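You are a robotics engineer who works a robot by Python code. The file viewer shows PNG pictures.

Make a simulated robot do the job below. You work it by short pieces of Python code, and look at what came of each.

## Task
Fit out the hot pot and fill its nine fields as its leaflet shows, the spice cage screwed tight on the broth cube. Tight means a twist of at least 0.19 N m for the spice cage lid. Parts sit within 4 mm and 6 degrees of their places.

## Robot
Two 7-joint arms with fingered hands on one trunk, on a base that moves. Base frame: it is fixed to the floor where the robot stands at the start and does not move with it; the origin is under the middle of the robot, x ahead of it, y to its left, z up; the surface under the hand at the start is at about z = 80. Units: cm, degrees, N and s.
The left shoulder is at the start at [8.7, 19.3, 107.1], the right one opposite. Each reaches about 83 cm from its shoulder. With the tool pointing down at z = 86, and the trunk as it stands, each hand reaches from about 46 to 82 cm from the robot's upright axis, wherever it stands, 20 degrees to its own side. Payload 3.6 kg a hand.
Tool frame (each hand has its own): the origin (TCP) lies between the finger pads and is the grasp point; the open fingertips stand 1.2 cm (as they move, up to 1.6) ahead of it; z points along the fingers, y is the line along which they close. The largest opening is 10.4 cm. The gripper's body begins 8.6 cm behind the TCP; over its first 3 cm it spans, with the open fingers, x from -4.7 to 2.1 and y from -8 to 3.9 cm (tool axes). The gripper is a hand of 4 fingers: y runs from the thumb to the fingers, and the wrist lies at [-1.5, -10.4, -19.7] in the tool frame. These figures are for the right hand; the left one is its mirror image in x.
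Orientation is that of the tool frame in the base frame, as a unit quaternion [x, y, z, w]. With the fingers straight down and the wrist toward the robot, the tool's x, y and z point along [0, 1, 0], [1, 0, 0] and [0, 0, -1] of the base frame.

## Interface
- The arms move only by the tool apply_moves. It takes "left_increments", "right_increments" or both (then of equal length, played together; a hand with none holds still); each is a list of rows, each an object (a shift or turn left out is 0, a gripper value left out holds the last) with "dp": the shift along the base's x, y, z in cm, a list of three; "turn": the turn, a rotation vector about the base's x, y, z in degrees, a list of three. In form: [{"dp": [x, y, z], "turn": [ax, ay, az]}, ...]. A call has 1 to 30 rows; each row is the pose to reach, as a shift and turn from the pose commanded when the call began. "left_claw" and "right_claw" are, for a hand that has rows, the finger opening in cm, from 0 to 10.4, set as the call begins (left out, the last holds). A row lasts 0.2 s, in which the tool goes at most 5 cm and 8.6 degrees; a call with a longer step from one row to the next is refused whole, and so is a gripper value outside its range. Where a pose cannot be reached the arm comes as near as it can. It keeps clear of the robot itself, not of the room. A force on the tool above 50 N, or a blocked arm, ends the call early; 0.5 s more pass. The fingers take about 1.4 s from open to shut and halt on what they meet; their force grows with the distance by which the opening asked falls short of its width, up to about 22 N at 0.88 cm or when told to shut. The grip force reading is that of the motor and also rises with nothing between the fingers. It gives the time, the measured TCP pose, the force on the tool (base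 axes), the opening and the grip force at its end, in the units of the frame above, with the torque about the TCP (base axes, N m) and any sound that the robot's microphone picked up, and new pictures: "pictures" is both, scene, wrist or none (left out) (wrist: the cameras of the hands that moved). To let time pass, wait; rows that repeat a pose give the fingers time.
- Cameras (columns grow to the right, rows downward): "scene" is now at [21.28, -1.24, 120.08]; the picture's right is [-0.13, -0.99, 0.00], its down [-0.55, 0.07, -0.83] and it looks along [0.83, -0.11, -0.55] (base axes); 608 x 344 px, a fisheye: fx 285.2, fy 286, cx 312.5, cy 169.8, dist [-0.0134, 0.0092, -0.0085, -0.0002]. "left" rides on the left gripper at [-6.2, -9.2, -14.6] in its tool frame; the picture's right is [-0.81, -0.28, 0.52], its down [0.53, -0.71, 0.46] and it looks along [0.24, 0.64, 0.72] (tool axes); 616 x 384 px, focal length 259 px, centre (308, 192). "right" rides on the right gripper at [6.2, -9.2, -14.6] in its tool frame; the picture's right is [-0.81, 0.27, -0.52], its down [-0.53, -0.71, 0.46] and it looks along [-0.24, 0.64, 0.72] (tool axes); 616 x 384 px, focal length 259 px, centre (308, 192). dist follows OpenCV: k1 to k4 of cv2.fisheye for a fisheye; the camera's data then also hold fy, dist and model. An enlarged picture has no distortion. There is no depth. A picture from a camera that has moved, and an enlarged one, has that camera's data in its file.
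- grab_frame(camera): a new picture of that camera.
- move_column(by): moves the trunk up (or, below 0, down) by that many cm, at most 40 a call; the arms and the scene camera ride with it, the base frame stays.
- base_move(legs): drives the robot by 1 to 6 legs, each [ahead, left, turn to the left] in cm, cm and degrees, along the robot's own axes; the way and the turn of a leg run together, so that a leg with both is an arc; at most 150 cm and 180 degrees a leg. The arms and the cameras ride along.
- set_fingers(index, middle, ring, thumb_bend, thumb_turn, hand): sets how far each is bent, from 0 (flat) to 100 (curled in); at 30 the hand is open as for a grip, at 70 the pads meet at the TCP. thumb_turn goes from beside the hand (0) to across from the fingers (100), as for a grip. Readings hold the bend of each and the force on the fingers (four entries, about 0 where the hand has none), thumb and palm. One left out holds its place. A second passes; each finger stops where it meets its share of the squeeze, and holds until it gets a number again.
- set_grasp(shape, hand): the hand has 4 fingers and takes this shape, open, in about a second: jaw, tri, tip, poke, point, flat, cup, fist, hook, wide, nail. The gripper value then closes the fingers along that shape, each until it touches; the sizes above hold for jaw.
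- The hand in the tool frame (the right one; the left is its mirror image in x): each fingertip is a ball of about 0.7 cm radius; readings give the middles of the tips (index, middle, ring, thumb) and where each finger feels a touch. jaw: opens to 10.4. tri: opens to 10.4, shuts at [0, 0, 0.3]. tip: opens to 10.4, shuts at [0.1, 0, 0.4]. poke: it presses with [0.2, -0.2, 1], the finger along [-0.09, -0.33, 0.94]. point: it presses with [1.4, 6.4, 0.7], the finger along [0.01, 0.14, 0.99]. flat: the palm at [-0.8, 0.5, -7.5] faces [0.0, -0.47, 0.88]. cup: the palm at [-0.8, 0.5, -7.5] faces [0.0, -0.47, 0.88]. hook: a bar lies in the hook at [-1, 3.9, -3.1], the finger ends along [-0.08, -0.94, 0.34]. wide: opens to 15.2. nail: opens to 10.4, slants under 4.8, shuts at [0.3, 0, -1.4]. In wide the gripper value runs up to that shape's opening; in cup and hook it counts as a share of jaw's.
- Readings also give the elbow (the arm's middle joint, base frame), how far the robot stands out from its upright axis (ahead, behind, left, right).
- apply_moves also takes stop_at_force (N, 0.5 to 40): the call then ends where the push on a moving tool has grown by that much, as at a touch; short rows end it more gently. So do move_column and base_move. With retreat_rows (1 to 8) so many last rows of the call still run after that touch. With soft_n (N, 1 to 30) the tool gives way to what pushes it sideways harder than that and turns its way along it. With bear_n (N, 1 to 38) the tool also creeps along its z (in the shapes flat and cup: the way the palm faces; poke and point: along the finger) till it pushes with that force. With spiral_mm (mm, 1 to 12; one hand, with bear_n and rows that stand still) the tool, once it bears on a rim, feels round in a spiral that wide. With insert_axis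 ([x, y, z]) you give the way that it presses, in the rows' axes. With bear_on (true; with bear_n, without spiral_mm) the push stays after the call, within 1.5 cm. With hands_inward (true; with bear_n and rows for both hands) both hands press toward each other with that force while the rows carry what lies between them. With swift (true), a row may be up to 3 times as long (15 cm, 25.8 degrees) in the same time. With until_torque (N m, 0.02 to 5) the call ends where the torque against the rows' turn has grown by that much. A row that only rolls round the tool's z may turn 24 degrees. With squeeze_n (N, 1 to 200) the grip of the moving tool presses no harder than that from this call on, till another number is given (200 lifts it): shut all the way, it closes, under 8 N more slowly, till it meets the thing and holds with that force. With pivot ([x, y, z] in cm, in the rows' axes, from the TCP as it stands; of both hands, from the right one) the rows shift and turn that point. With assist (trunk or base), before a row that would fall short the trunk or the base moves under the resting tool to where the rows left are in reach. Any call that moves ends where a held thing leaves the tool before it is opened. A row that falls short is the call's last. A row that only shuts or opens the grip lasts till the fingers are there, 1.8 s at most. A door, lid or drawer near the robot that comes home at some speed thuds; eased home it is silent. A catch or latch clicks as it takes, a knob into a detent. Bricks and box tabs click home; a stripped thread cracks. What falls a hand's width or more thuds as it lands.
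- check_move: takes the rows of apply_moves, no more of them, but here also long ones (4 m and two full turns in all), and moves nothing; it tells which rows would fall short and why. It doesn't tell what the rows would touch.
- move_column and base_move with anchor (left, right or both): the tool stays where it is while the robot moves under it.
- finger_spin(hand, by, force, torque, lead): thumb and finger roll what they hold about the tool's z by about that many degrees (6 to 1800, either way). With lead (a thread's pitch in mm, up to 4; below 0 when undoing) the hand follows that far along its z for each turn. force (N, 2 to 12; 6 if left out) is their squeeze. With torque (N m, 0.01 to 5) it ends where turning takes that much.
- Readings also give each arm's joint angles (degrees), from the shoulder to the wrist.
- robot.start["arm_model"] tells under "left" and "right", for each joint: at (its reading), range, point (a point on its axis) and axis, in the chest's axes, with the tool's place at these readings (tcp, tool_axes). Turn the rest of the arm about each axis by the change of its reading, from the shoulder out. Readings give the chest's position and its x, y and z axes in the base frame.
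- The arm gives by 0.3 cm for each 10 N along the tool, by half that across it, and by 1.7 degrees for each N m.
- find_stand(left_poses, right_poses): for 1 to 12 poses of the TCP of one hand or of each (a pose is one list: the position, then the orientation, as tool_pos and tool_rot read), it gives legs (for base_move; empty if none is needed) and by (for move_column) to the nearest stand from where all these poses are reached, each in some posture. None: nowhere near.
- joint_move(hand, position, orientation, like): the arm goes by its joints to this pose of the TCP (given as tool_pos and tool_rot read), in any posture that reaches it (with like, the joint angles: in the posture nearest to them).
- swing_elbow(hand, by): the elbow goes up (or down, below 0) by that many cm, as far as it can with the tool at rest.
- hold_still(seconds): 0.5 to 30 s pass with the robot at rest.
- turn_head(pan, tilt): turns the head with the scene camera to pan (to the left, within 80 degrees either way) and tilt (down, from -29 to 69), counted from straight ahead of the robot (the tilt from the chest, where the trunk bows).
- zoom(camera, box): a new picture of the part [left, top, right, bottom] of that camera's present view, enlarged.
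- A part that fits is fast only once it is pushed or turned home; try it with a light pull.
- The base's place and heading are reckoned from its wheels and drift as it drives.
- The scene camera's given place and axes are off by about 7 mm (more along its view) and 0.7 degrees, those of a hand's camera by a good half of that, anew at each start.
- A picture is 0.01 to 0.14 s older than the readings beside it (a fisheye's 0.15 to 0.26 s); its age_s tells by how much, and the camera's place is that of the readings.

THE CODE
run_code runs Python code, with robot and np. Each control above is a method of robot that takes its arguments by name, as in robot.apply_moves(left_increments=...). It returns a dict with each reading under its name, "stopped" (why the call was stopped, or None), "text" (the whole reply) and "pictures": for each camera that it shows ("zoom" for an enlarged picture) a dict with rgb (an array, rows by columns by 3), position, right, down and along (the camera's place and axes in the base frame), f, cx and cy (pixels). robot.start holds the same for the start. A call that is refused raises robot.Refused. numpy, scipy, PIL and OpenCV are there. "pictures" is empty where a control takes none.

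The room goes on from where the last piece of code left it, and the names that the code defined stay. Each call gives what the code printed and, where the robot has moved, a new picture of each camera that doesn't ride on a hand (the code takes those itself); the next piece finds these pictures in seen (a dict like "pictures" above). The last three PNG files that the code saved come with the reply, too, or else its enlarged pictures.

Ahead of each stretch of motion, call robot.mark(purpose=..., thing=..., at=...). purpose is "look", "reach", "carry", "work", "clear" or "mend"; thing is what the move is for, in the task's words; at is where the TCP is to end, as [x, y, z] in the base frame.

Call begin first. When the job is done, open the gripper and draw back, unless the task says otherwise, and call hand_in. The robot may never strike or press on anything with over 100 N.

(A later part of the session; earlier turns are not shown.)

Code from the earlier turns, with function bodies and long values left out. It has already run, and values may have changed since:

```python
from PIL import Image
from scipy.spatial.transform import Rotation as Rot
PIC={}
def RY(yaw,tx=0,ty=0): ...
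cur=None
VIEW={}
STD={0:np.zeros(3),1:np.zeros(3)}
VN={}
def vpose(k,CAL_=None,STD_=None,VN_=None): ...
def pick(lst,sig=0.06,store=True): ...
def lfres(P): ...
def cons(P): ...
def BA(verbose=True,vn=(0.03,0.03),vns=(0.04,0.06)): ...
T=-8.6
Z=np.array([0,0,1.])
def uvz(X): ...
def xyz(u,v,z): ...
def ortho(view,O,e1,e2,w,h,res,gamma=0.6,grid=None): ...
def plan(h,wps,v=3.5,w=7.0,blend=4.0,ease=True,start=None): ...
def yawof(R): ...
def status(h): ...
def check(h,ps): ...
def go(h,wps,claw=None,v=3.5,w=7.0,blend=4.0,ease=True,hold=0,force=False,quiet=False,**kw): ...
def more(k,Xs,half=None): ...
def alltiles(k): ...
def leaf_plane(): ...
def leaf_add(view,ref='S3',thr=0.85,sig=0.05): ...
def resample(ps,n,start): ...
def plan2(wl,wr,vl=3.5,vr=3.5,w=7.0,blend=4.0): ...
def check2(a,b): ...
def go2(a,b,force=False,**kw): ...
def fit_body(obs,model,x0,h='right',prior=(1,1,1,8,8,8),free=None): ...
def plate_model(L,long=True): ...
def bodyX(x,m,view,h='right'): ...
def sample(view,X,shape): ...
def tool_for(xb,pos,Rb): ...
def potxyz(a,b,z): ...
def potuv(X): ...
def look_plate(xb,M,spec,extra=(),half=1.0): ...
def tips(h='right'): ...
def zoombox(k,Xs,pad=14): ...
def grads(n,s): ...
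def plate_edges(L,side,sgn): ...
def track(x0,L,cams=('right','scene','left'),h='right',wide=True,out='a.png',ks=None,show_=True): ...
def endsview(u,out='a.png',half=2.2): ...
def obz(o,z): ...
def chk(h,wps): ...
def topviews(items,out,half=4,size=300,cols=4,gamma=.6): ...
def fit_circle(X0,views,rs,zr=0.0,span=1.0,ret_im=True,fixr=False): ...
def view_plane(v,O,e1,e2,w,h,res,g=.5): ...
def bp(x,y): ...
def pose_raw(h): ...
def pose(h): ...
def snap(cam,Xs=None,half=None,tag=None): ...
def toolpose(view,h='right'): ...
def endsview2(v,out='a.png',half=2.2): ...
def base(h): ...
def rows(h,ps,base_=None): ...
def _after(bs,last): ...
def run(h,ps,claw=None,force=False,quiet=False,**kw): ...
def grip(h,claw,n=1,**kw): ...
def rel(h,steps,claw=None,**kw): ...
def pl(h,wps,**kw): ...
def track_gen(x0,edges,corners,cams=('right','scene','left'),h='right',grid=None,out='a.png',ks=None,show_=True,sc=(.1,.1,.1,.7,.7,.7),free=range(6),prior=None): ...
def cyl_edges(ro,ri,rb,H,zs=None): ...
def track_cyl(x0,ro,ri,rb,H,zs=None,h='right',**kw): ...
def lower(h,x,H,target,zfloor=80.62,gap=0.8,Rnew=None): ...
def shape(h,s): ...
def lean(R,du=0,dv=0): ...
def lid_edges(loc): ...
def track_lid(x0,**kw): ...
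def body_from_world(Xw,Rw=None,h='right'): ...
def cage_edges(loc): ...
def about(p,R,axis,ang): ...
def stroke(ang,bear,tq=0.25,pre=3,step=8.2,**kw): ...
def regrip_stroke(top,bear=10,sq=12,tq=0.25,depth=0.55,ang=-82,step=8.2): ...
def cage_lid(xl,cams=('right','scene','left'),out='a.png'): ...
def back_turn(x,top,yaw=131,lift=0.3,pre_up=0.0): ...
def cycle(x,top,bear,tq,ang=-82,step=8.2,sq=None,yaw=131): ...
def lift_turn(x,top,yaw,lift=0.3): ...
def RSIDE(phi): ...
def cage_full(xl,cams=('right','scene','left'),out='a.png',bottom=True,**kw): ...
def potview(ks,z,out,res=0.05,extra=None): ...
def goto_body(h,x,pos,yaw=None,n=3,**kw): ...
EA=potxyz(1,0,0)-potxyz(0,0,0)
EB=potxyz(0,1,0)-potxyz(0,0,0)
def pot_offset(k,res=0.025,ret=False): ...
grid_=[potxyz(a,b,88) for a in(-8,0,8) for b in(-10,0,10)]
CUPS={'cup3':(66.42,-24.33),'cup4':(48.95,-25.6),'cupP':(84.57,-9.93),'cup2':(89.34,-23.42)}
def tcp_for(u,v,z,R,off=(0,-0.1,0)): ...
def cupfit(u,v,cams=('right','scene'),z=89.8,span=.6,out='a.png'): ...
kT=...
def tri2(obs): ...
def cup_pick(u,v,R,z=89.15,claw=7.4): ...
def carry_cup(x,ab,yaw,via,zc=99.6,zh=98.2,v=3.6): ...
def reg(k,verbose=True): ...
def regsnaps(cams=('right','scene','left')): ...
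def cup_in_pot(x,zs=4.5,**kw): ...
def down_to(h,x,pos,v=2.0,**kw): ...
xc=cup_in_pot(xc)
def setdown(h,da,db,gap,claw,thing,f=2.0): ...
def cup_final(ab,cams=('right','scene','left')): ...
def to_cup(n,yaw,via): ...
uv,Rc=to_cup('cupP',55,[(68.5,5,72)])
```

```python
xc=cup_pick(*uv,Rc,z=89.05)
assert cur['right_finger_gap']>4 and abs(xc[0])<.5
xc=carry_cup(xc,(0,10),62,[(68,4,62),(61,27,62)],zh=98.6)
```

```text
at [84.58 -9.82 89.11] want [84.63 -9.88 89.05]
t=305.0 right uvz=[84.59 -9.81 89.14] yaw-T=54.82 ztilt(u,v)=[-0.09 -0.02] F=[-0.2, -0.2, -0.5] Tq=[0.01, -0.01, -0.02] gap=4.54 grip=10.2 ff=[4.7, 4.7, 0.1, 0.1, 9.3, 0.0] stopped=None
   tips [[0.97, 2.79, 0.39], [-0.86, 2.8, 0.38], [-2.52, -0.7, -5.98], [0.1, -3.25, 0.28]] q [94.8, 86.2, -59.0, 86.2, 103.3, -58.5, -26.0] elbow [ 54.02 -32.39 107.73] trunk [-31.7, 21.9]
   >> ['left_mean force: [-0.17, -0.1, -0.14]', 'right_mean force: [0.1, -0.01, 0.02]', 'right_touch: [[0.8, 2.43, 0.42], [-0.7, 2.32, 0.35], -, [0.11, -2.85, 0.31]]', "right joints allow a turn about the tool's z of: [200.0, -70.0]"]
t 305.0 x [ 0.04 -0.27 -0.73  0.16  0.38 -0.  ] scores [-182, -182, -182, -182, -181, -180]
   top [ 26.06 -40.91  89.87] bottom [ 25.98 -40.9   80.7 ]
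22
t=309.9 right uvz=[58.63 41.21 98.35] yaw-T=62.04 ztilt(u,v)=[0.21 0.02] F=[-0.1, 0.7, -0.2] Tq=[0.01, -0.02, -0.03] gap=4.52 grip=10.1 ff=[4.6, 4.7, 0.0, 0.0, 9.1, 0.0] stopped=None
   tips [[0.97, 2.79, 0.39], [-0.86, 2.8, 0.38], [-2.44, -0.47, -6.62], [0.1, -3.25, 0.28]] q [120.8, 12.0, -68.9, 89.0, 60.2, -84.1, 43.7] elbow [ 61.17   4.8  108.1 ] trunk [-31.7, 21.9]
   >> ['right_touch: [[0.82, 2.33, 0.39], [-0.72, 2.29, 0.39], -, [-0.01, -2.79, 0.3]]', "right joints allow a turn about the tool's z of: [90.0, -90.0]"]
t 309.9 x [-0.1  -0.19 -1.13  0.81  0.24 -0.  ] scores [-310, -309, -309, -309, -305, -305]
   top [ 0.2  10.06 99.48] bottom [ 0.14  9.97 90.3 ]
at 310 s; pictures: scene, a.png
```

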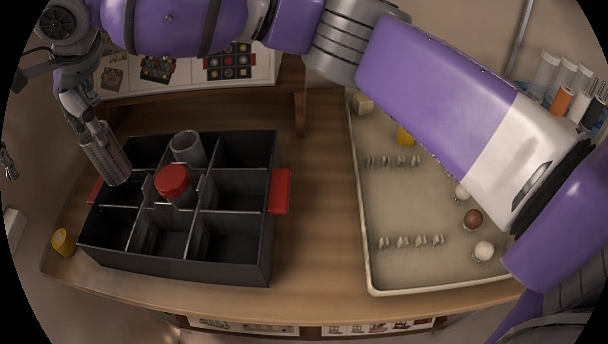

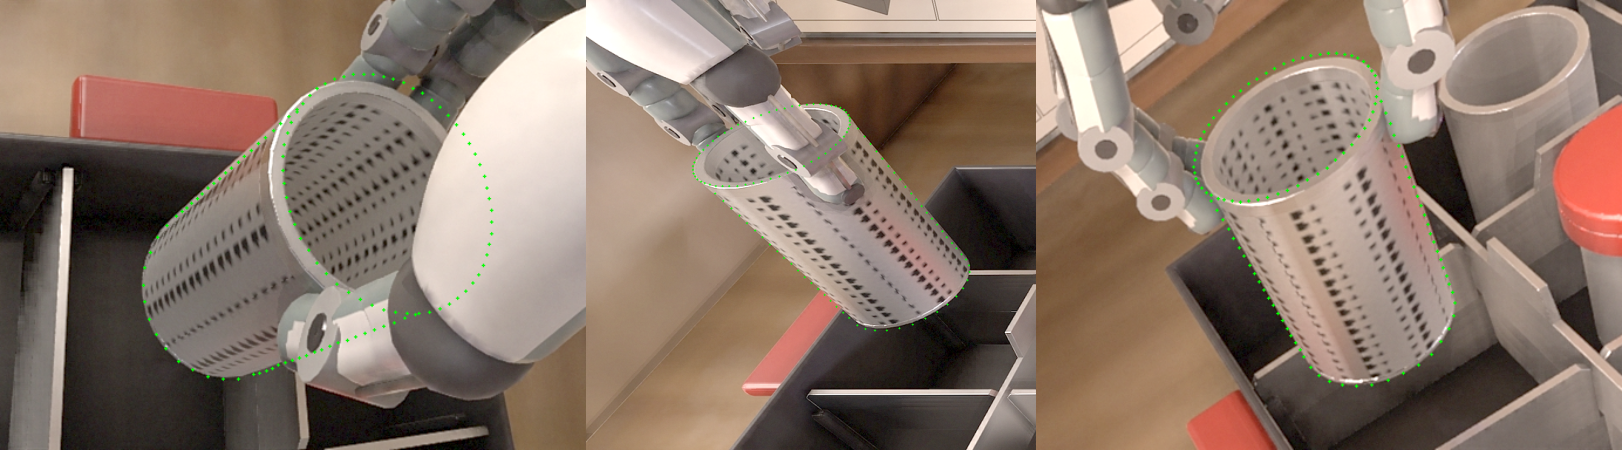

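```python
def cup_air(x):
    ks=regsnaps();return track_cyl(x,2.74,2.36,2.66,9.18,zs=8.6,ks=ks,grid=[.2,.2,.3,2,2,0],out='b.png')
xc=cup_air(np.array([0.04,-0.27,-0.7,.3,.3,0]))
down_to('right',xc,potxyz(0,10,89.8+0.45))
xc=cup_in_pot(xc)
```

```text
R265 a [-0.11]  R265 b [0.01, -0.01]
  S266 a [0.04, 0.01, 0.01, 0.04]  S266 b [0.06, 0.04, 0.06, 0.04]
  L267 a [0.09, 0.14, 0.09]  L267 b [-0.16, -0.24, -0.16, -0.26]
t 309.9 x [-0.09 -0.15 -0.76 -0.26 -0.63  0.  ] scores [-262, -261, -251, -251, -251, -250]
   top [ 0.21 10.1  99.1 ] bottom [ 0.35 10.1  89.92]
t=311.6 right uvz=[58.41 41.07 89.71] yaw-T=61.94 ztilt(u,v)=[-0.41 -0.02] F=[-0.2, -0.4, -0.8] Tq=[-0.01, -0.01, 0.0] gap=4.52 grip=10.3 ff=[4.6, 4.7, 0.0, 0.0, 9.2, 0.0] stopped=None
   tips [[0.97, 2.79, 0.39], [-0.86, 2.8, 0.38], [-2.44, -0.47, -6.62], [0.1, -3.25, 0.28]] q [112.0, 14.0, -74.0, 92.0, 52.9, -77.3, 46.5] elbow [ 61.07   3.71 103.67] trunk [-31.7, 21.9]
   >> ['right_touch: [[0.74, 2.3, 0.35], [-0.73, 2.36, 0.4], -, [0.02, -2.75, 0.33]]', "right joints allow a turn about the tool's z of: [100.0, -90.0]"]
  R268 a [-0.06]  R268 b [-0.04, -0.09]
  S269 a [0.01, 0.01, 0.01, 0.04]  S269 b [0.06, 0.04, 0.06, 0.04]
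  L270 a [0.09, 0.14, 0.11]  L270 b [-0.16, -0.24, -0.19]
t 311.6 x [-0.02 -0.11 -0.73 -0.11 -0.92  0.  ] scores [-233, -233, -225, -224, -222, -222]
   top [-0.05 10.02 90.44] bottom [ 0.02  9.96 81.26]
at 312 s; pictures: scene, b.png, a.png
```

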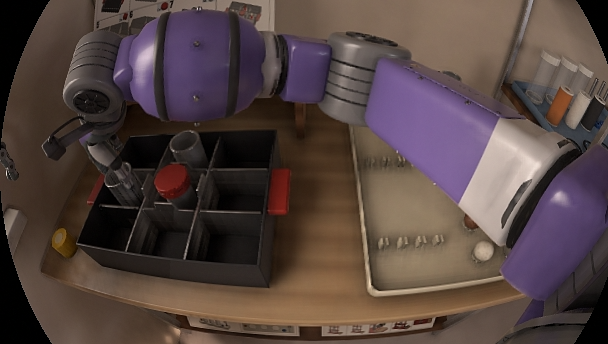

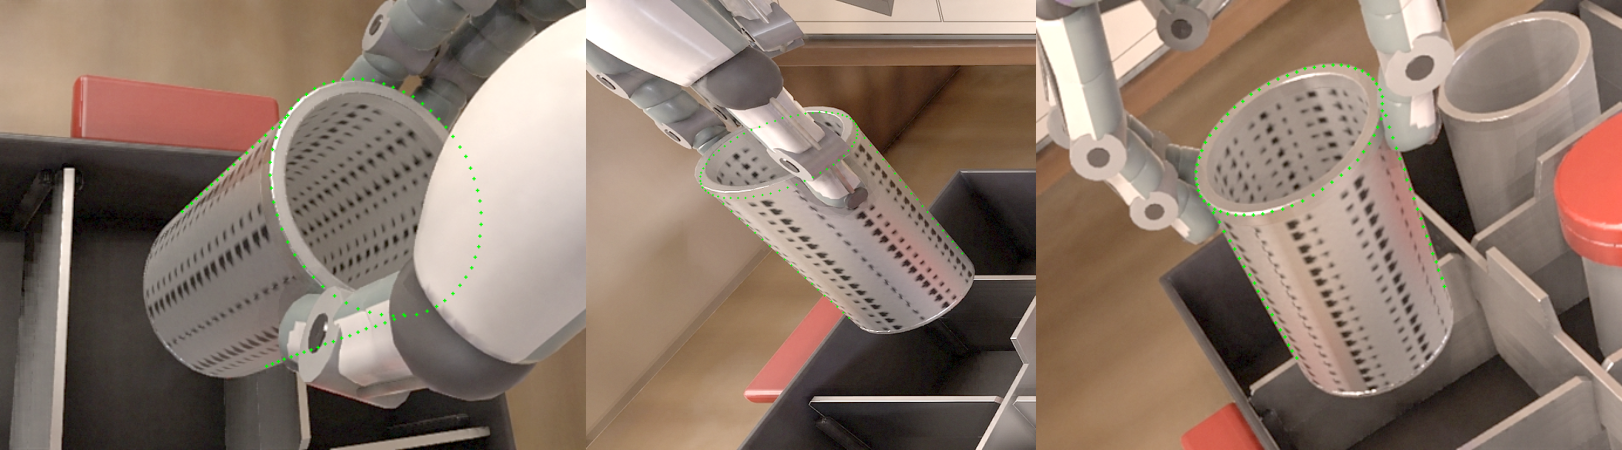

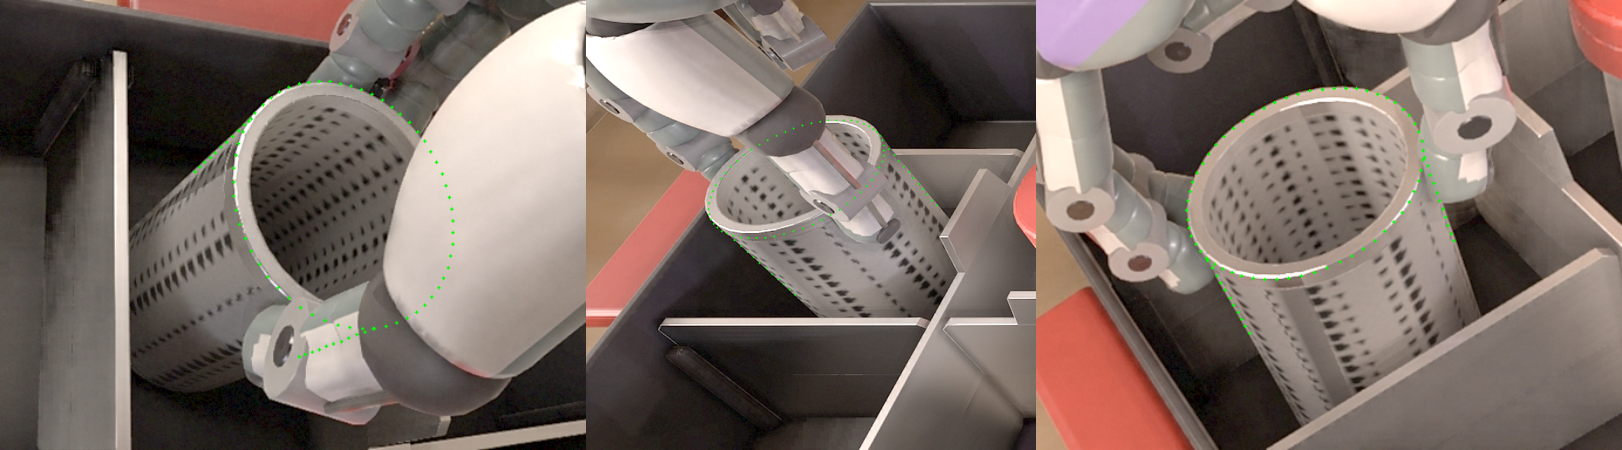

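```python
def setdown(h,da,db,gap,claw,thing,f=2.0):
    d=uvz(da*EA+db*EB);zs=[];z=0
    while z<gap+0.35: z+=0.25 if gap-z>0.45 else 0.12;zs.append(z)
    n=max(1,sum(1 for z in zs if z<gap-0.12))
    rel(h,[(d[0]*min(1,(i+1)/n),d[1]*min(1,(i+1)/n),-z) for i,z in enumerate(zs)],stop_at_force=f)
    robot.mark(purpose='clear',thing=thing,at=[float(a) for a in pose(h)[0]+Z*6])
    grip(h,claw,n=1)
setdown('right',-0.03,0.0,0.62,6.1,'cup')
cup_final((0,10))
```

```text
t=313.2 right uvz=[58.32 41.01 89.08] yaw-T=61.99 ztilt(u,v)=[-0.44 -0.01] F=[0.4, 0.7, -0.1] Tq=[0.0, 0.02, -0.03] gap=4.45 grip=9.9 ff=[4.9, 4.3, 0.0, 0.1, 9.4, 0.0] stopped=stopped in row 6 (right hand): the force on the tool changed by as much as was asked; the commanded pose now lies on the row's line, as far along as the tool got
   tips [[0.97, 2.79, 0.39], [-0.86, 2.8, 0.38], [-2.48, -0.28, -6.6], [0.11, -3.31, 0.36]] q [111.3, 14.2, -74.3, 92.5, 52.2, -77.0, 46.9] elbow [ 61.18   3.63 103.06] trunk [-31.7, 21.9]
   >> ['right_touch: [[0.9, 2.38, 0.38], [-0.66, 2.29, 0.35], -, [0.09, -2.83, 0.32]]', "right joints allow a turn about the tool's z of: [100.0, -100.0]", "stopped in row 6 (right hand): the force on the tool changed by as much as was asked; the commanded pose now lies on the row's line, as far along as the tool got"]
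t=314.8 right uvz=[58.33 41.01 89.07] yaw-T=61.98 ztilt(u,v)=[-0.47 -0.02] F=[0.0, -0.4, 0.4] Tq=[0.02, 0.0, 0.02] gap=6.06 grip=0.1 ff=[0.0, 0.1, 0.0, 0.0, 0.1, 0.1] stopped=None
   tips [[0.84, 3.8, 0.46], [-0.9, 3.71, 0.41], [-2.5, -0.74, -5.62], [-0.06, -3.89, 0.25]] q [111.3, 14.2, -74.3, 92.4, 52.2, -77.0, 46.8] elbow [ 61.18   3.63 103.06] trunk [-31.7, 21.9]
   >> ['left_mean force: [0.11, -0.09, 0.15]', 'right_mean force: [-0.08, 0.11, 0.49]', "right joints allow a turn about the tool's z of: [100.0, -100.0]"]
  R271 a [-0.01]  R271 b [-0.01, -0.06]
  S272 a [0.01, 0.01, 0.01, 0.04]  S272 b [0.06, 0.06, 0.06, 0.06]
  L273 a [0.09, 0.14, 0.11]  L273 b [-0.19, -0.24, -0.19]
R271 [-0.28 10.01] -115
S272 [-0.22 10.02] -128
L273 [-0.23  9.94] -155
mean [-0.24  9.99]
at 315 s; pictures: scene, b.png
```

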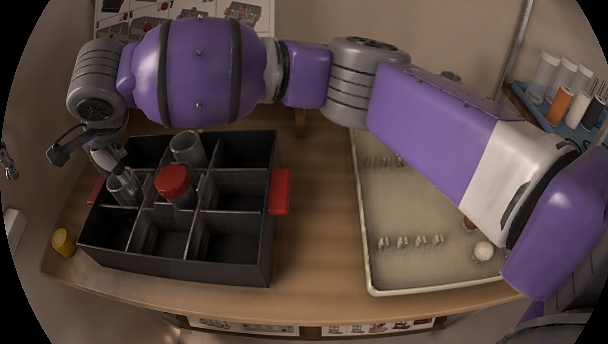

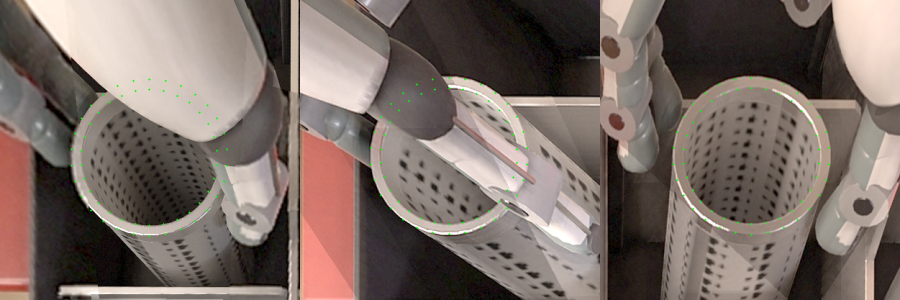

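```python
uv,Rc=to_cup('cup2',42,[(68,6,58)])
# cup model from the standing cup: body radius and foot
def edge_profile(k,u,v):
    c=uvz(vpose(k)[0]);a0=np.arctan2(c[1]-v,c[0]-u);D=np.hypot(c[0]-u,c[1]-v)
    def sc(P,N):
        im=[sample(k,np.array([xyz(*(p_+s*n_)) for p_,n_ in zip(P,N)]),(1,len(P)))[0].astype(float) for s in(-.03,.03)]
        return np.abs(np.log(im[0]+10)-np.log(im[1]+10)).sum(2).mean()
    out=[]
    for sg in(1,-1):
        r=[]
        for rb in np.arange(2.5,2.85,.02):
            a=a0+sg*np.arccos(rb/D);n=np.array([np.cos(a),np.sin(a),0]);P=[np.array([u,v,z])+rb*n for z in np.linspace(81.5,88.5,40)];r.append((sc(P,[n]*40),rb))
        out.append(round(max(r)[1],2))
    r=[]
    for rb in np.arange(2.1,2.9,.02):
        A=a0+np.linspace(-.9,.9,40);N=np.c_[np.cos(A),np.sin(A),0*A];r.append((round(sc([np.array([u,v,80.62])+rb*n for n in N],N),2),round(rb,2)))
    print(k,'side radii',out,'foot',sorted(r)[-4:])
for c in('right','scene'):
    k=snap(c,[xyz(*uv,z) for z in(81,85,89)],half=.7);edge_profile(k,*uv)
edge_profile(kT,48.95,-25.6)
```

```text
22 [[58.3, 41.0, 91.0], [58.7, 39.6, 94.1], [59.7, 36.0, 94.3], [60.7, 32.3, 94.4]]
t=319.6 right uvz=[ 89.21 -23.23  93.18] yaw-T=42.10 ztilt(u,v)=[0.12 0.18] F=[-0.1, 0.3, 0.5] Tq=[-0.03, 0.0, -0.03] gap=6.06 grip=0.0 ff=[0.0, 0.0, 0.0, 0.0, 0.0, 0.0] stopped=None
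   tips [[0.84, 3.8, 0.46], [-0.9, 3.71, 0.41], [-2.5, -0.74, -5.62], [-0.06, -3.89, 0.25]] q [94.9, 86.4, -49.9, 62.2, 104.2, -69.0, -36.3] elbow [ 53.93 -32.34 108.38] trunk [-31.7, 21.9]
   >> ["right joints allow a turn about the tool's z of: [160.0, -30.0]"]
R274 [ 89.25 -23.36] [ 30.93 -54.24  89.8 ] -117
S275 [ 89.46 -23.47] [ 31.15 -54.35  89.8 ] -127
R276 side radii [np.float64(2.66), np.float64(2.76)] foot [(np.float64(0.38), np.float64(2.68)), (np.float64(0.38), np.float64(2.72)), (np.float64(0.42), np.float64(2.64)), (np.float64(0.42), np.float64(2.66))]
S277 side radii [np.float64(2.7), np.float64(2.7)] foot [(np.float64(0.69), np.float64(2.28)), (np.float64(0.83), np.float64(2.3)), (np.float64(0.83), np.float64(2.34)), (np.float64(0.9), np.float64(2.32))]
S245 side radii [np.float64(2.74), np.float64(2.66)] foot [(np.float64(0.89), np.float64(2.46)), (np.float64(0.93), np.float64(2.42)), (np.float64(0.97), np.float64(2.5)), (np.float64(1.25), np.float64(2.48))]
at 320 s; pictures: scene, a.png
```

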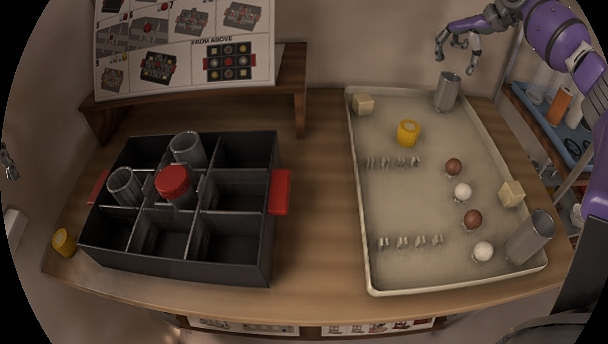

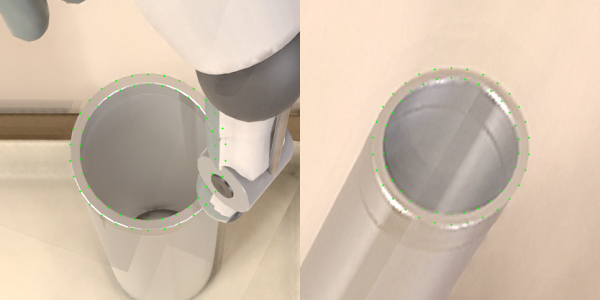

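```python
def cup_pick(u,v,R,z=89.05,claw=7.4):
    X=tcp_for(u,v,z,R)
    run('right',pl('right',[(X+Z*2.2,R),(X,R)],v=1.6,blend=1.5),claw=claw,quiet=True)
    print('at',uvz(pose('right')[0]),'want',uvz(X))
    grip('right',0,n=1,squeeze_n=10)
    return track_cyl(body_from_world(xyz(u,v,89.8)),2.75,2.36,2.70,8.93,cams=('right','scene'),out='c.png')
def carry_cup(x,ab,yaw,via,zc=99.6,zh=98.2,v=3.6):
    q,Q=base('right');tp,tR=tool_for(x,potxyz(*ab,zh+0.65),RY(T+yaw))
    robot.mark(purpose='carry',thing='cup',at=[float(a) for a in tp-Z*(zh+0.65-89.8)])
    wps=[(q+Z*(zc-0.8-q[2]),Q)]+[(xyz(u_,v_,zc+.5),RY(T+y_)) for u_,v_,y_ in via]+[(tp+Z*(zc+.7-tp[2]),tR),(tp,tR)]
    ps=pl('right',wps,v=v,w=7,blend=4);print(len(ps))
    run('right',ps)
    return track_cyl(x,2.75,2.36,2.70,8.93,grid=[.2,.2,.2,3,3,0],ks=regsnaps())
xc=cup_pick(89.3,-23.38,Rc)
assert cur['right_finger_gap']>4 and abs(xc[0])<.5
xc=carry_cup(xc,(0,-10),52,[(68,3,52)])
```

```text
at [ 89.45 -23.32  89.14] want [ 89.37 -23.31  89.05]
t=322.4 right uvz=[ 89.45 -23.32  89.15] yaw-T=42.07 ztilt(u,v)=[0.07 0.03] F=[0.2, 1.0, -0.9] Tq=[0.01, 0.0, -0.01] gap=4.72 grip=9.5 ff=[2.7, 3.0, 0.0, 0.0, 6.0, 0.0] stopped=None
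   tips [[0.92, 2.93, 0.36], [-0.92, 2.96, 0.39], [-2.5, -0.67, -5.68], [0.13, -3.32, 0.31]] q [89.1, 86.8, -52.6, 62.4, 109.2, -61.8, -39.0] elbow [ 53.79 -32.6  107.69] trunk [-31.8, 21.8]
   >> ['left_mean force: [-0.03, -0.07, -0.21]', 'right_mean force: [-0.06, 0.2, -0.02]', 'right_touch: [[0.57, 2.41, 0.38], [-0.86, 2.49, 0.45], -, [0.14, -2.64, 0.36]]', "right joints allow a turn about the tool's z of: [160.0, -30.0]"]
t 322.4 x [-0.11 -0.15 -0.61  0.3   0.47 -0.  ] scores [-179, -179, -179, -179, -179, -179]
   top [ 31.1  -54.38  89.77] bottom [ 31.03 -54.35  80.84]
20
t=326.8 right uvz=[58.44 21.23 98.25] yaw-T=51.87 ztilt(u,v)=[ 0.29 -0.28] F=[0.4, 0.4, 0.1] Tq=[0.04, 0.05, 0.02] gap=4.5 grip=9.9 ff=[4.4, 5.0, 0.1, 0.1, 9.2, 0.0] stopped=None
   tips [[0.92, 2.75, 0.37], [-0.9, 2.88, 0.37], [-2.58, -0.44, -6.58], [0.13, -3.32, 0.31]] q [112.3, 42.0, -57.5, 130.1, 65.4, -98.2, 59.3] elbow [ 64.17 -11.75 105.39] trunk [-31.8, 21.8]
   >> ['right_touch: [[0.68, 2.35, 0.41], [-0.85, 2.51, 0.39], -, [-0.06, -2.77, 0.3]]', "right joints allow a turn about the tool's z of: [140.0, -220.0]"]
  R280 a [-0.01, -0.01, 0.01]  R280 b [0.04, 0.01, -0.01]
  S281 a [0.01, 0.04, 0.06]  S281 b [0.01, 0.04, 0.01]
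  L282 a [0.09, 0.14, 0.11]  L282 b [-0.19, -0.24, -0.19, -0.24]
t 326.8 x [-0.16 -0.03 -0.46  0.5   0.93 -0.  ] scores [-239, -238, -238, -238, -237, -237]
   top [ 0.15 -9.82 98.72] bottom [ 0.03 -9.84 89.79]
at 327 s; pictures: scene, c.png, a.png
```

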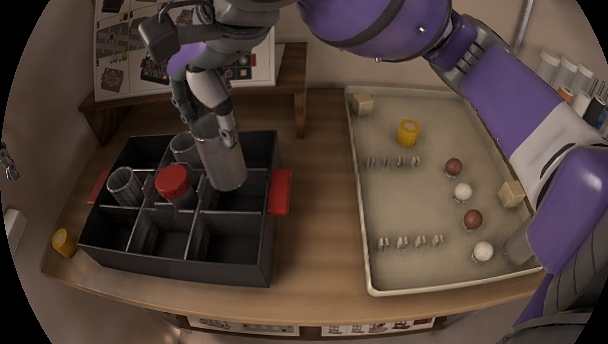

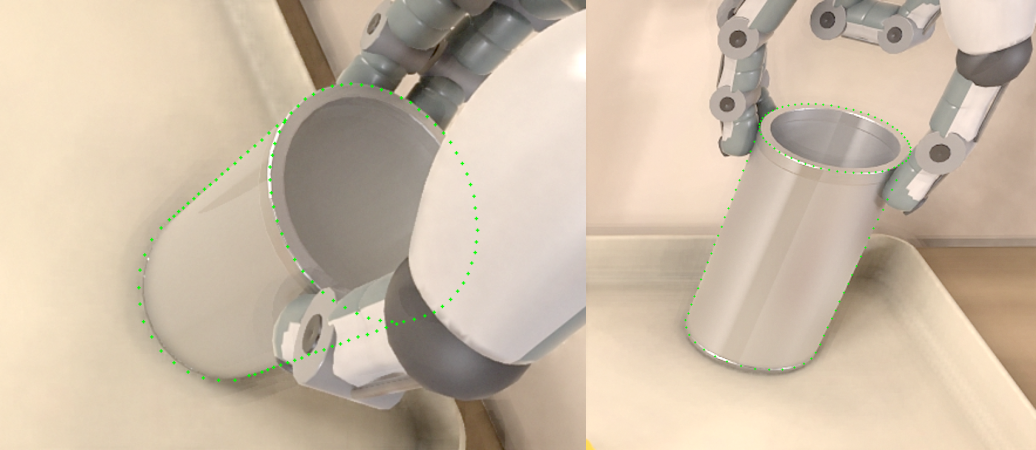

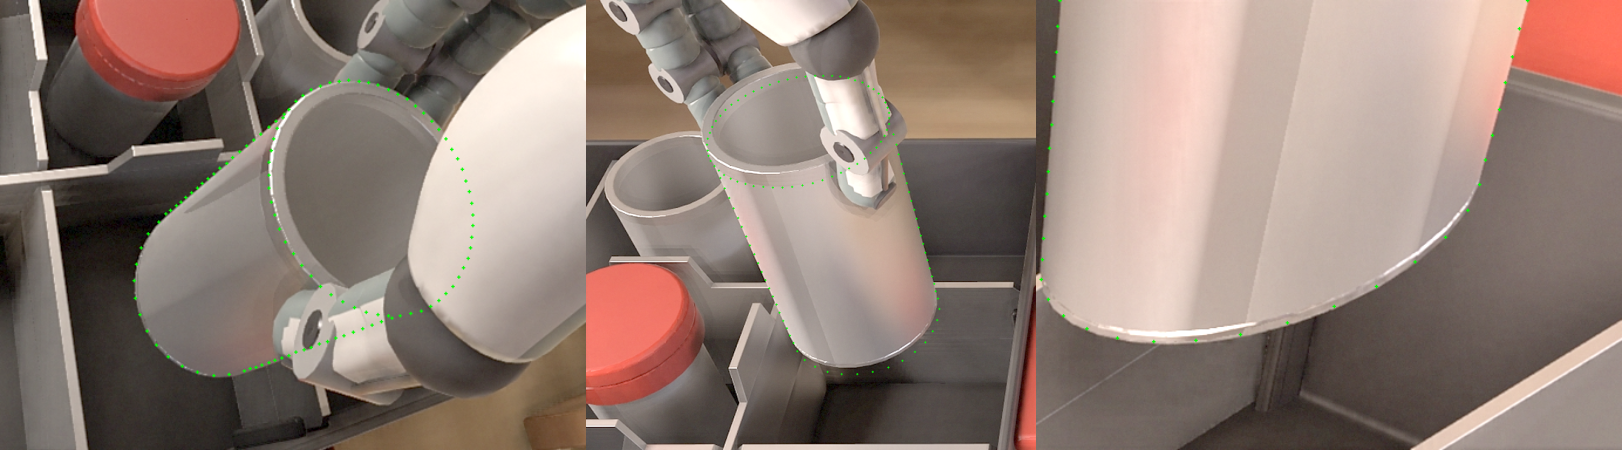

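```python
ks=regsnaps();print([(k,PIC[k].get('age_s')) for k in ks.values()])
xc=track_cyl(xc,2.75,2.36,2.70,8.93,grid=[.2,.2,.2,3,3,0],ks=ks)
xc2=track_cyl(xc,2.75,2.36,2.70,8.93,grid=[.2,.2,.2,3,3,0],ks={c:ks[c] for c in('right','left')},out='b.png')
```

```text
R283 a [-0.01, -0.01, 0.01]  R283 b [0.04, 0.01, -0.01]
  S284 a [0.01, 0.04, 0.06]  S284 b [0.01, 0.04, 0.01]
  L285 a [0.09, 0.14, 0.11]  L285 b [-0.19, -0.24, -0.19, -0.24]
[('R283', 0.029), ('S284', 0.214), ('L285', 0.033)]
t 326.8 x [-0.16 -0.01 -0.45  0.61  0.89 -0.  ] scores [-239, -239, -238, -238, -238, -238]
   top [ 0.16 -9.82 98.71] bottom [ 0.04 -9.85 89.78]
t 326.8 x [-0.16 -0.01 -0.41  0.66  0.64 -0.  ] scores [-160, -160, -160, -160, -160, -160]
   top [ 0.17 -9.82 98.67] bottom [ 0.07 -9.88 89.74]
at 327 s; pictures: a.png, b.png
```

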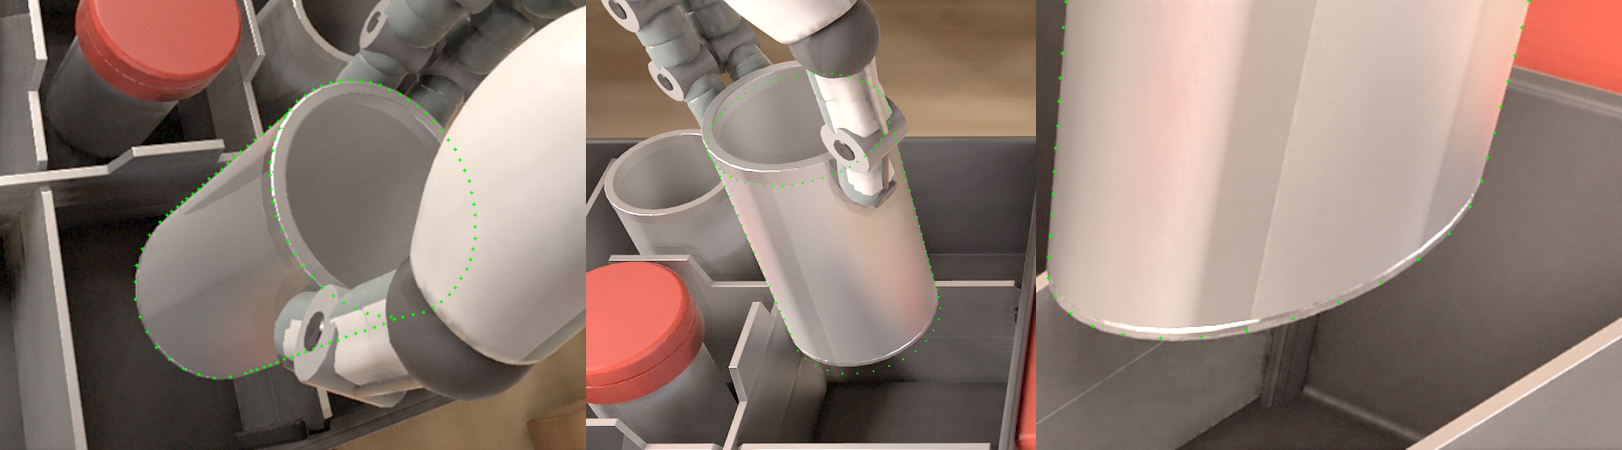

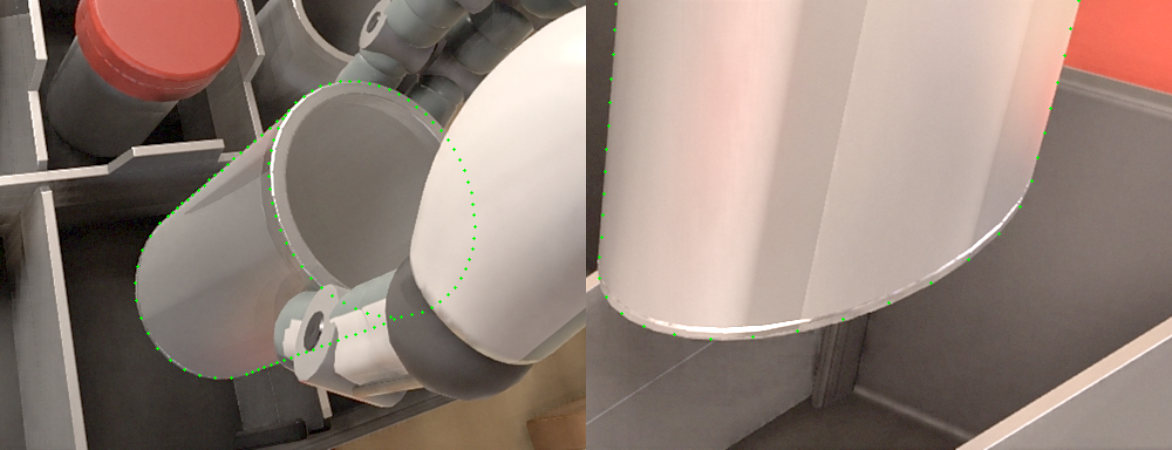

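```python
xc=xc2
def cup_in_pot(x,cams=('right','scene','left')):
    ks=regsnaps(cams);return track_cyl(x,2.75,2.36,2.70,8.93,zs=5,ks=ks,grid=[.2,.2,.2,0,0,0],free=range(3))
down_to('right',xc,potxyz(0,-10,89.8+0.45))
xc=cup_in_pot(xc)
```

```text
t=328.4 right uvz=[58.26 21.07 89.94] yaw-T=51.89 ztilt(u,v)=[0.72 0.26] F=[-0.3, 0.4, -0.2] Tq=[0.0, -0.03, 0.02] gap=4.5 grip=9.4 ff=[4.3, 5.0, 0.0, 0.0, 9.3, 0.0] stopped=None
   tips [[0.92, 2.75, 0.37], [-0.9, 2.88, 0.37], [-2.58, -0.44, -6.58], [0.13, -3.32, 0.31]] q [100.6, 45.4, -63.5, 134.3, 51.2, -90.7, 60.0] elbow [ 63.07 -13.7  100.67] trunk [-31.8, 21.8]
   >> ['right_touch: [[0.71, 2.43, 0.38], [-0.8, 2.5, 0.4], -, [-0.14, -2.76, 0.38]]', "right joints allow a turn about the tool's z of: [140.0, -230.0]"]
  R286 a [-0.06, -0.04, -0.01]  R286 b [0.11, 0.11, 0.09]
  S287 a [0.01, 0.01, 0.01]  S287 b [0.09, 0.06, 0.06]
  L288 a [0.09, 0.11]  L288 b [-0.19, -0.24, -0.19, -0.24]
t 328.4 x [-0.23 -0.1  -0.55  0.66  0.64 -0.  ] scores [-233, -233, -233, -233, -233, -233]
   top [ -0.02 -10.1   90.48] bottom [ -0.05 -10.08  81.55]
at 328 s; pictures: scene, a.png
```

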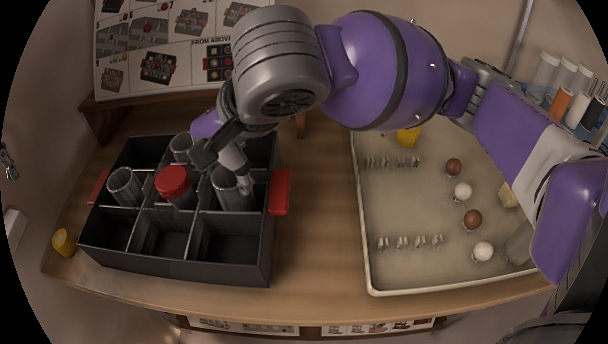

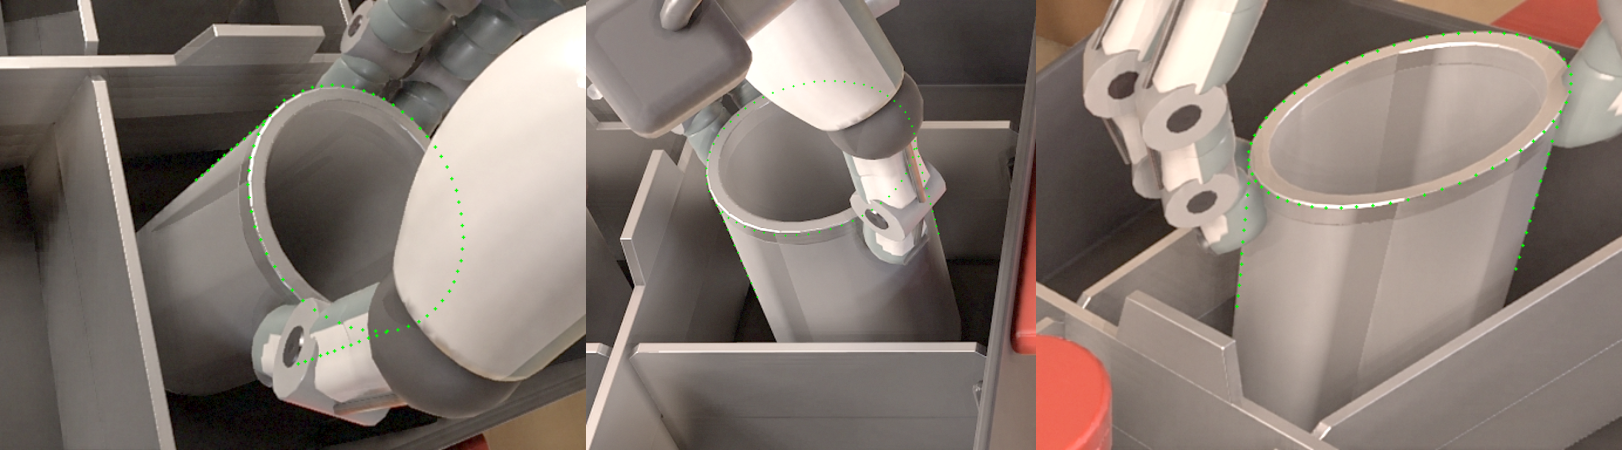

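```python
setdown('right',0.04,0.07,0.5,6.1,'cup')
cup_final((0,-10))
```

```text
t=330.3 right uvz=[58.27 20.93 89.26] yaw-T=51.98 ztilt(u,v)=[0.68 0.26] F=[-0.5, -0.3, 0.4] Tq=[-0.03, 0.02, -0.01] gap=4.5 grip=10.0 ff=[4.5, 5.1, 0.1, 0.0, 9.3, 0.0] stopped=stopped in row 6 (right hand): the force on the tool changed by as much as was asked; the commanded pose now lies on the row's line, as far along as the tool got
   tips [[0.92, 2.75, 0.37], [-0.9, 2.88, 0.37], [-2.58, -0.44, -6.58], [0.07, -3.22, 0.28]] q [99.6, 45.7, -63.9, 134.4, 50.1, -90.1, 60.0] elbow [ 62.78 -14.26 100.26] trunk [-31.8, 21.8]
   >> ['right_touch: [[0.63, 2.47, 0.39], [-0.77, 2.5, 0.45], -, [-0.1, -2.76, 0.23]]', "right joints allow a turn about the tool's z of: [100.0, -230.0]", "stopped in row 6 (right hand): the force on the tool changed by as much as was asked; the commanded pose now lies on the row's line, as far along as the tool got"]
t=331.7 right uvz=[58.27 20.93 89.26] yaw-T=52.00 ztilt(u,v)=[0.7  0.29] F=[-1.0, -0.1, 0.4] Tq=[0.01, -0.03, 0.02] gap=6.06 grip=0.2 ff=[0.0, 0.1, 0.1, 0.1, 0.0, 0.0] stopped=None
   tips [[0.92, 3.73, 0.4], [-0.91, 3.78, 0.41], [-2.47, -0.64, -5.57], [-0.01, -3.89, 0.29]] q [99.6, 45.7, -63.9, 134.4, 50.0, -90.0, 60.0] elbow [ 62.78 -14.26 100.26] trunk [-31.8, 21.8]
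   >> ['left_mean force: [-0.04, 0.05, 0.04]', 'right_mean force: [0.24, -0.05, -0.02]', "right joints allow a turn about the tool's z of: [100.0, -230.0]"]
  R289 a [-0.06, -0.09, -0.06]  R289 b [0.04, 0.01, 0.01]
  S290 a [0.01, 0.01, 0.01]  S290 b [0.06, 0.06, 0.06]
  L291 a [0.09, 0.14]  L291 b [-0.19, -0.24, -0.19, -0.24]
R289 [  0.02 -10.08] -106
S290 [  0.02 -10.08] -93
L291 [  0.05 -10.18] -156
mean [  0.03 -10.11]
at 332 s; pictures: scene, b.png
```

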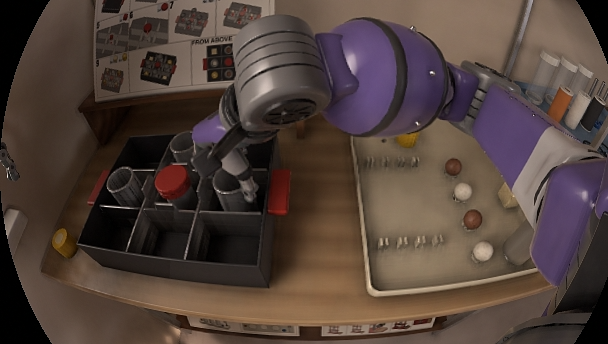

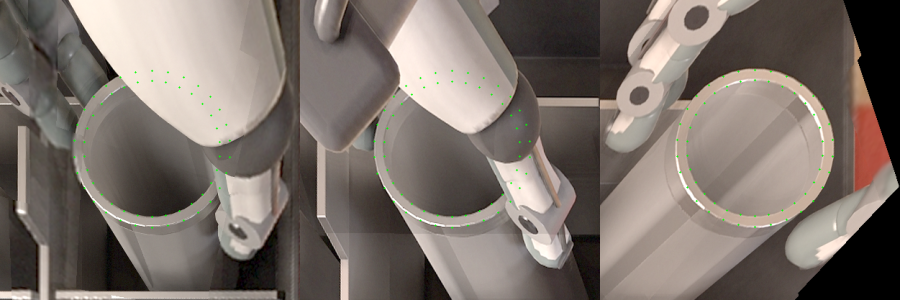

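```python
q,Q=base('right');u,v=CUPS['cup4']
for yaw in(95,102,110):
    R=RY(T+yaw)
    print(yaw,chk('right',[(q+Z*5,Q),(xyz(61,2,95.5),RY(T+82)),(xyz(57,-14,95.5),RY(T+yaw-3)),(xyz(u,v,94),R),(xyz(u,v,89),R),(xyz(u,v,99),R),(xyz(57,-14,100),R),(xyz(58,3,100),RY(T+95)),(potxyz(-8,0,100),RY(T+90)),(potxyz(-8,0,89),RY(T+90))]))
uv,Rc=to_cup('cup4',102,[(61,2,80),(56.5,-14,98)])
```

```text
95 right hand would fall short: row 9, 10 (row 9: joint 2 at its end (1 is at the shoulder); short by 0.8 cm and 0.0 degrees; another posture of the arm reaches the last pose; with assist the robot looks for a place from which the rows are in reach)
102 every row is in reach
110 every row is in reach
16 [[58.3, 20.9, 91.1], [58.5, 19.6, 94.3], [59.0, 15.9, 94.6], [59.5, 12.1, 94.8]]
t=335.3 right uvz=[ 49.03 -25.3   92.8 ] yaw-T=101.88 ztilt(u,v)=[0.17 0.19] F=[-0.1, 0.5, -0.3] Tq=[0.03, 0.0, 0.0] gap=6.06 grip=0.0 ff=[0.0, 0.0, 0.0, 0.0, 0.0, 0.1] stopped=None
   tips [[0.92, 3.73, 0.4], [-0.91, 3.78, 0.41], [-2.47, -0.64, -5.57], [-0.01, -3.89, 0.29]] q [113.8, 146.4, -81.5, 125.1, 135.6, -87.8, -90.8] elbow [ 24.08 -38.47 113.15] trunk [-31.8, 21.8]
   >> ["right joints allow a turn about the tool's z of: [0.0, -120.0]"]
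R292 [ 48.84 -25.64] [ -9.47 -56.59  89.8 ] -133
S293 [ 48.89 -25.65] [ -9.42 -56.61  89.8 ] -91
at 335 s; pictures: scene, a.png
```

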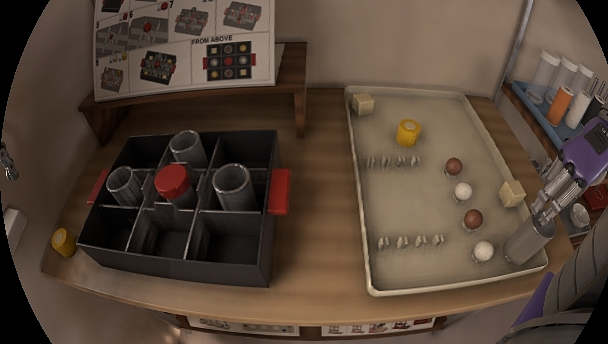

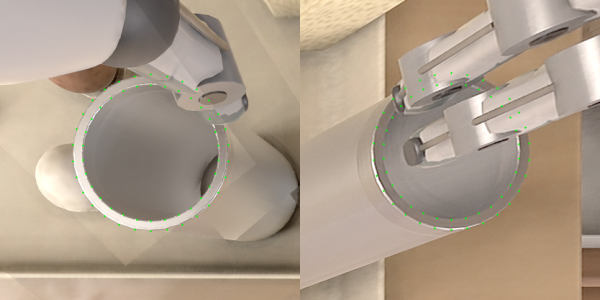

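```python
for yaw in(102,106,110):
    R=RY(T+yaw);X=tcp_for(*uv,89.05,R)
    print(yaw,check('right',pl('right',[(X+Z*2.2,R),(X,R)],v=1.6,blend=1.5))[1].split('\n')[0][:200],'|',
      chk('right',[(X,R),(X+Z*9.7,R),(xyz(57,-14,100),RY(T+100)),(xyz(58,3,100),RY(T+95)),(potxyz(-8,0,100),RY(T+92)),(potxyz(-8,0,89),RY(T+92))]))
```

```text
102 every row is in reach | every row is in reach
106 every row is in reach | every row is in reach
110 every row is in reach | every row is in reach
at 335 s; pictures: scene
```

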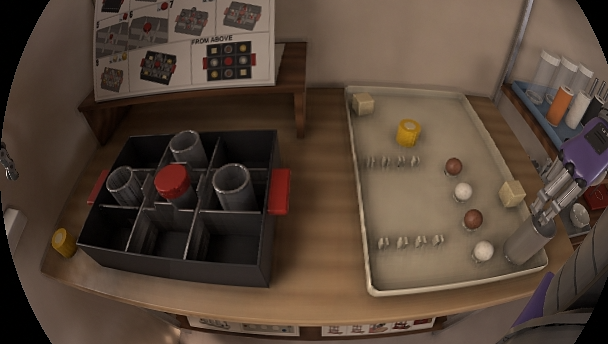

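```python
Rc=RY(T+103)
xc=cup_pick(*uv,Rc)
```

```text
at [ 48.91 -25.5   89.11] want [ 48.84 -25.55  89.05]
t=338.7 right uvz=[ 48.92 -25.5   89.11] yaw-T=102.76 ztilt(u,v)=[0.13 0.22] F=[-0.3, 0.4, 0.7] Tq=[0.01, 0.04, -0.02] gap=4.61 grip=9.9 ff=[5.2, 5.0, 0.1, 0.0, 10.2, 0.0] stopped=None
   tips [[0.9, 2.94, 0.39], [-0.88, 2.88, 0.43], [-2.55, -0.68, -6.14], [-0.01, -3.27, 0.37]] q [115.3, 145.8, -89.3, 125.5, 130.6, -84.3, -94.2] elbow [ 24.12 -38.77 112.32] trunk [-31.8, 21.8]
   >> ['left_mean force: [-0.06, -0.15, 0.04]', 'right_mean force: [0.01, -0.14, 0.22]', 'right_touch: [[0.77, 2.39, 0.35], [-0.64, 2.46, 0.46], -, [0.13, -2.72, 0.29]]', "right joints allow a turn about the tool's z of: [0.0, -110.0]"]
t 338.7 x [-0.01 -0.13 -0.69 -0.04  0.21 -0.  ] scores [-137, -137, -136, -136, -136, -136]
   top [ -9.34 -56.58  89.8 ] bottom [ -9.36 -56.55  80.87]
at 339 s; pictures: scene, c.png
```

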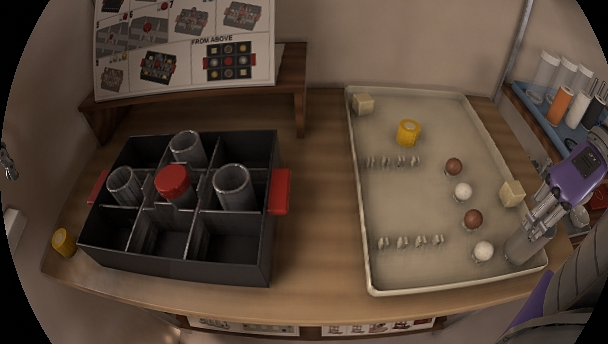

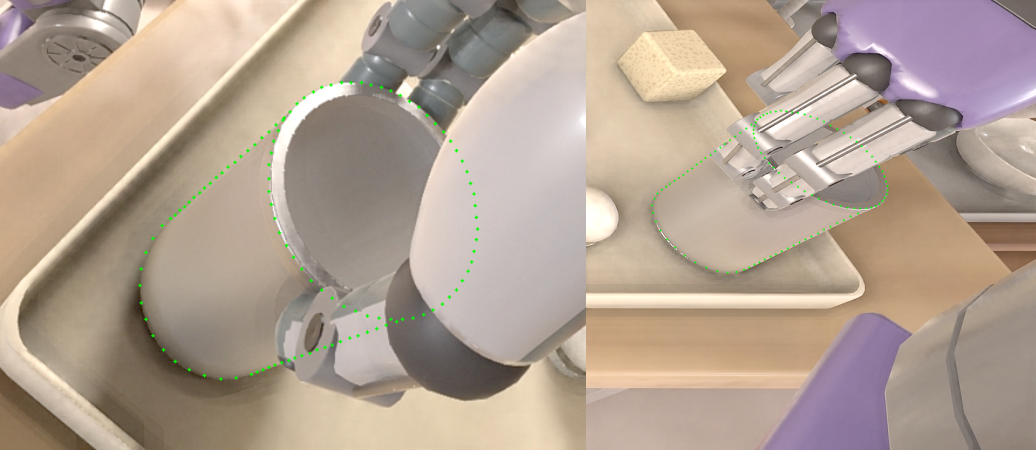

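```python
def carry_cup(x,ab,yaw,via,zc=99.6,zh=98.2,v=3.6):
    q,Q=base('right');tp,tR=tool_for(x,potxyz(*ab,zh+0.65),RY(T+yaw))
    robot.mark(purpose='carry',thing='cup',at=[float(a) for a in tp-Z*(zh+0.65-89.8)])
    wps=[(q+Z*(zc-0.8-q[2]),Q)]+[(xyz(u_,v_,zc+.5),RY(T+y_)) for u_,v_,y_ in via]+[(tp+Z*(zc+.7-tp[2]),tR),(tp,tR)]
    ps=pl('right',wps,v=v,w=7,blend=4);print(len(ps))
    run('right',ps)
    return track_cyl(x,2.75,2.36,2.70,8.93,grid=[.2,.2,.2,3,3,0],ks=regsnaps(('right','left')),out='b.png')
xc=carry_cup(xc,(-8,0),92,[(56.5,-14,100),(57.5,3,95)])
assert np.abs(xc[3:5]).max()<2.5 and np.abs(xc[:2]).max()<.5
down_to('right',xc,potxyz(-8,0,89.8+0.45))
xc=cup_in_pot(xc)
```

```text
22
t=343.6 right uvz=[50.46 31.02 97.98] yaw-T=92.24 ztilt(u,v)=[0.26 0.22] F=[-0.5, -0.4, -0.3] Tq=[0.0, 0.0, 0.0] gap=4.53 grip=9.6 ff=[5.1, 5.0, 0.1, 0.0, 9.9, 0.1] stopped=None
   tips [[0.9, 2.94, 0.39], [-0.88, 2.88, 0.43], [-2.56, -0.41, -6.64], [-0.01, -3.27, 0.37]] q [114.3, 26.5, -61.9, 116.7, 75.4, -82.3, 27.2] elbow [ 63.6   -2.56 105.01] trunk [-31.8, 21.8]
   >> ['right_touch: [[0.79, 2.41, 0.41], [-0.72, 2.54, 0.38], -, [0.07, -2.83, 0.28]]', "right joints allow a turn about the tool's z of: [160.0, -180.0]"]
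  R296 a [0.04]  R296 b [-0.01, -0.04, -0.06]
  L297 a [0.09, 0.14]  L297 b [-0.16, -0.19, -0.24]
t 343.6 x [-0.03 -0.08 -0.66  0.04 -0.33 -0.  ] scores [-226, -226, -226, -226, -226, -226]
   top [-7.93 -0.01 98.64] bottom [-7.83  0.02 89.71]
t=345.3 right uvz=[50.31 30.92 89.74] yaw-T=92.20 ztilt(u,v)=[-0.18 -0.24] F=[0.5, -0.3, 0.6] Tq=[-0.01, 0.02, 0.0] gap=4.48 grip=10.3 ff=[5.0, 4.1, 0.0, 0.0, 9.5, 0.0] stopped=None
   tips [[0.9, 2.94, 0.39], [-0.88, 2.88, 0.43], [-2.56, -0.41, -6.64], [-0.01, -3.27, 0.37]] q [104.6, 28.9, -68.2, 119.0, 65.3, -75.4, 26.2] elbow [ 63.01  -4.48 100.73] trunk [-31.8, 21.8]
   >> ['right_touch: [[0.86, 2.4, 0.47], [-0.67, 2.47, 0.43], -, [0.03, -2.77, 0.32]]', "right joints allow a turn about the tool's z of: [170.0, -190.0]"]
  R298 a [0.04]  R298 b [-0.09, -0.11, -0.11]
  S299 a [0.01]  S299 b [0.06, 0.04]
  L300 a [0.11]  L300 b [-0.16, -0.19, -0.24]
t 345.3 x [ 0.04 -0.02 -0.67  0.04 -0.33 -0.  ] scores [-213, -213, -213, -213, -213, -213]
   top [-8.14 -0.06 90.41] bottom [-8.11 -0.1  81.48]
at 345 s; pictures: scene, b.png, a.png
```

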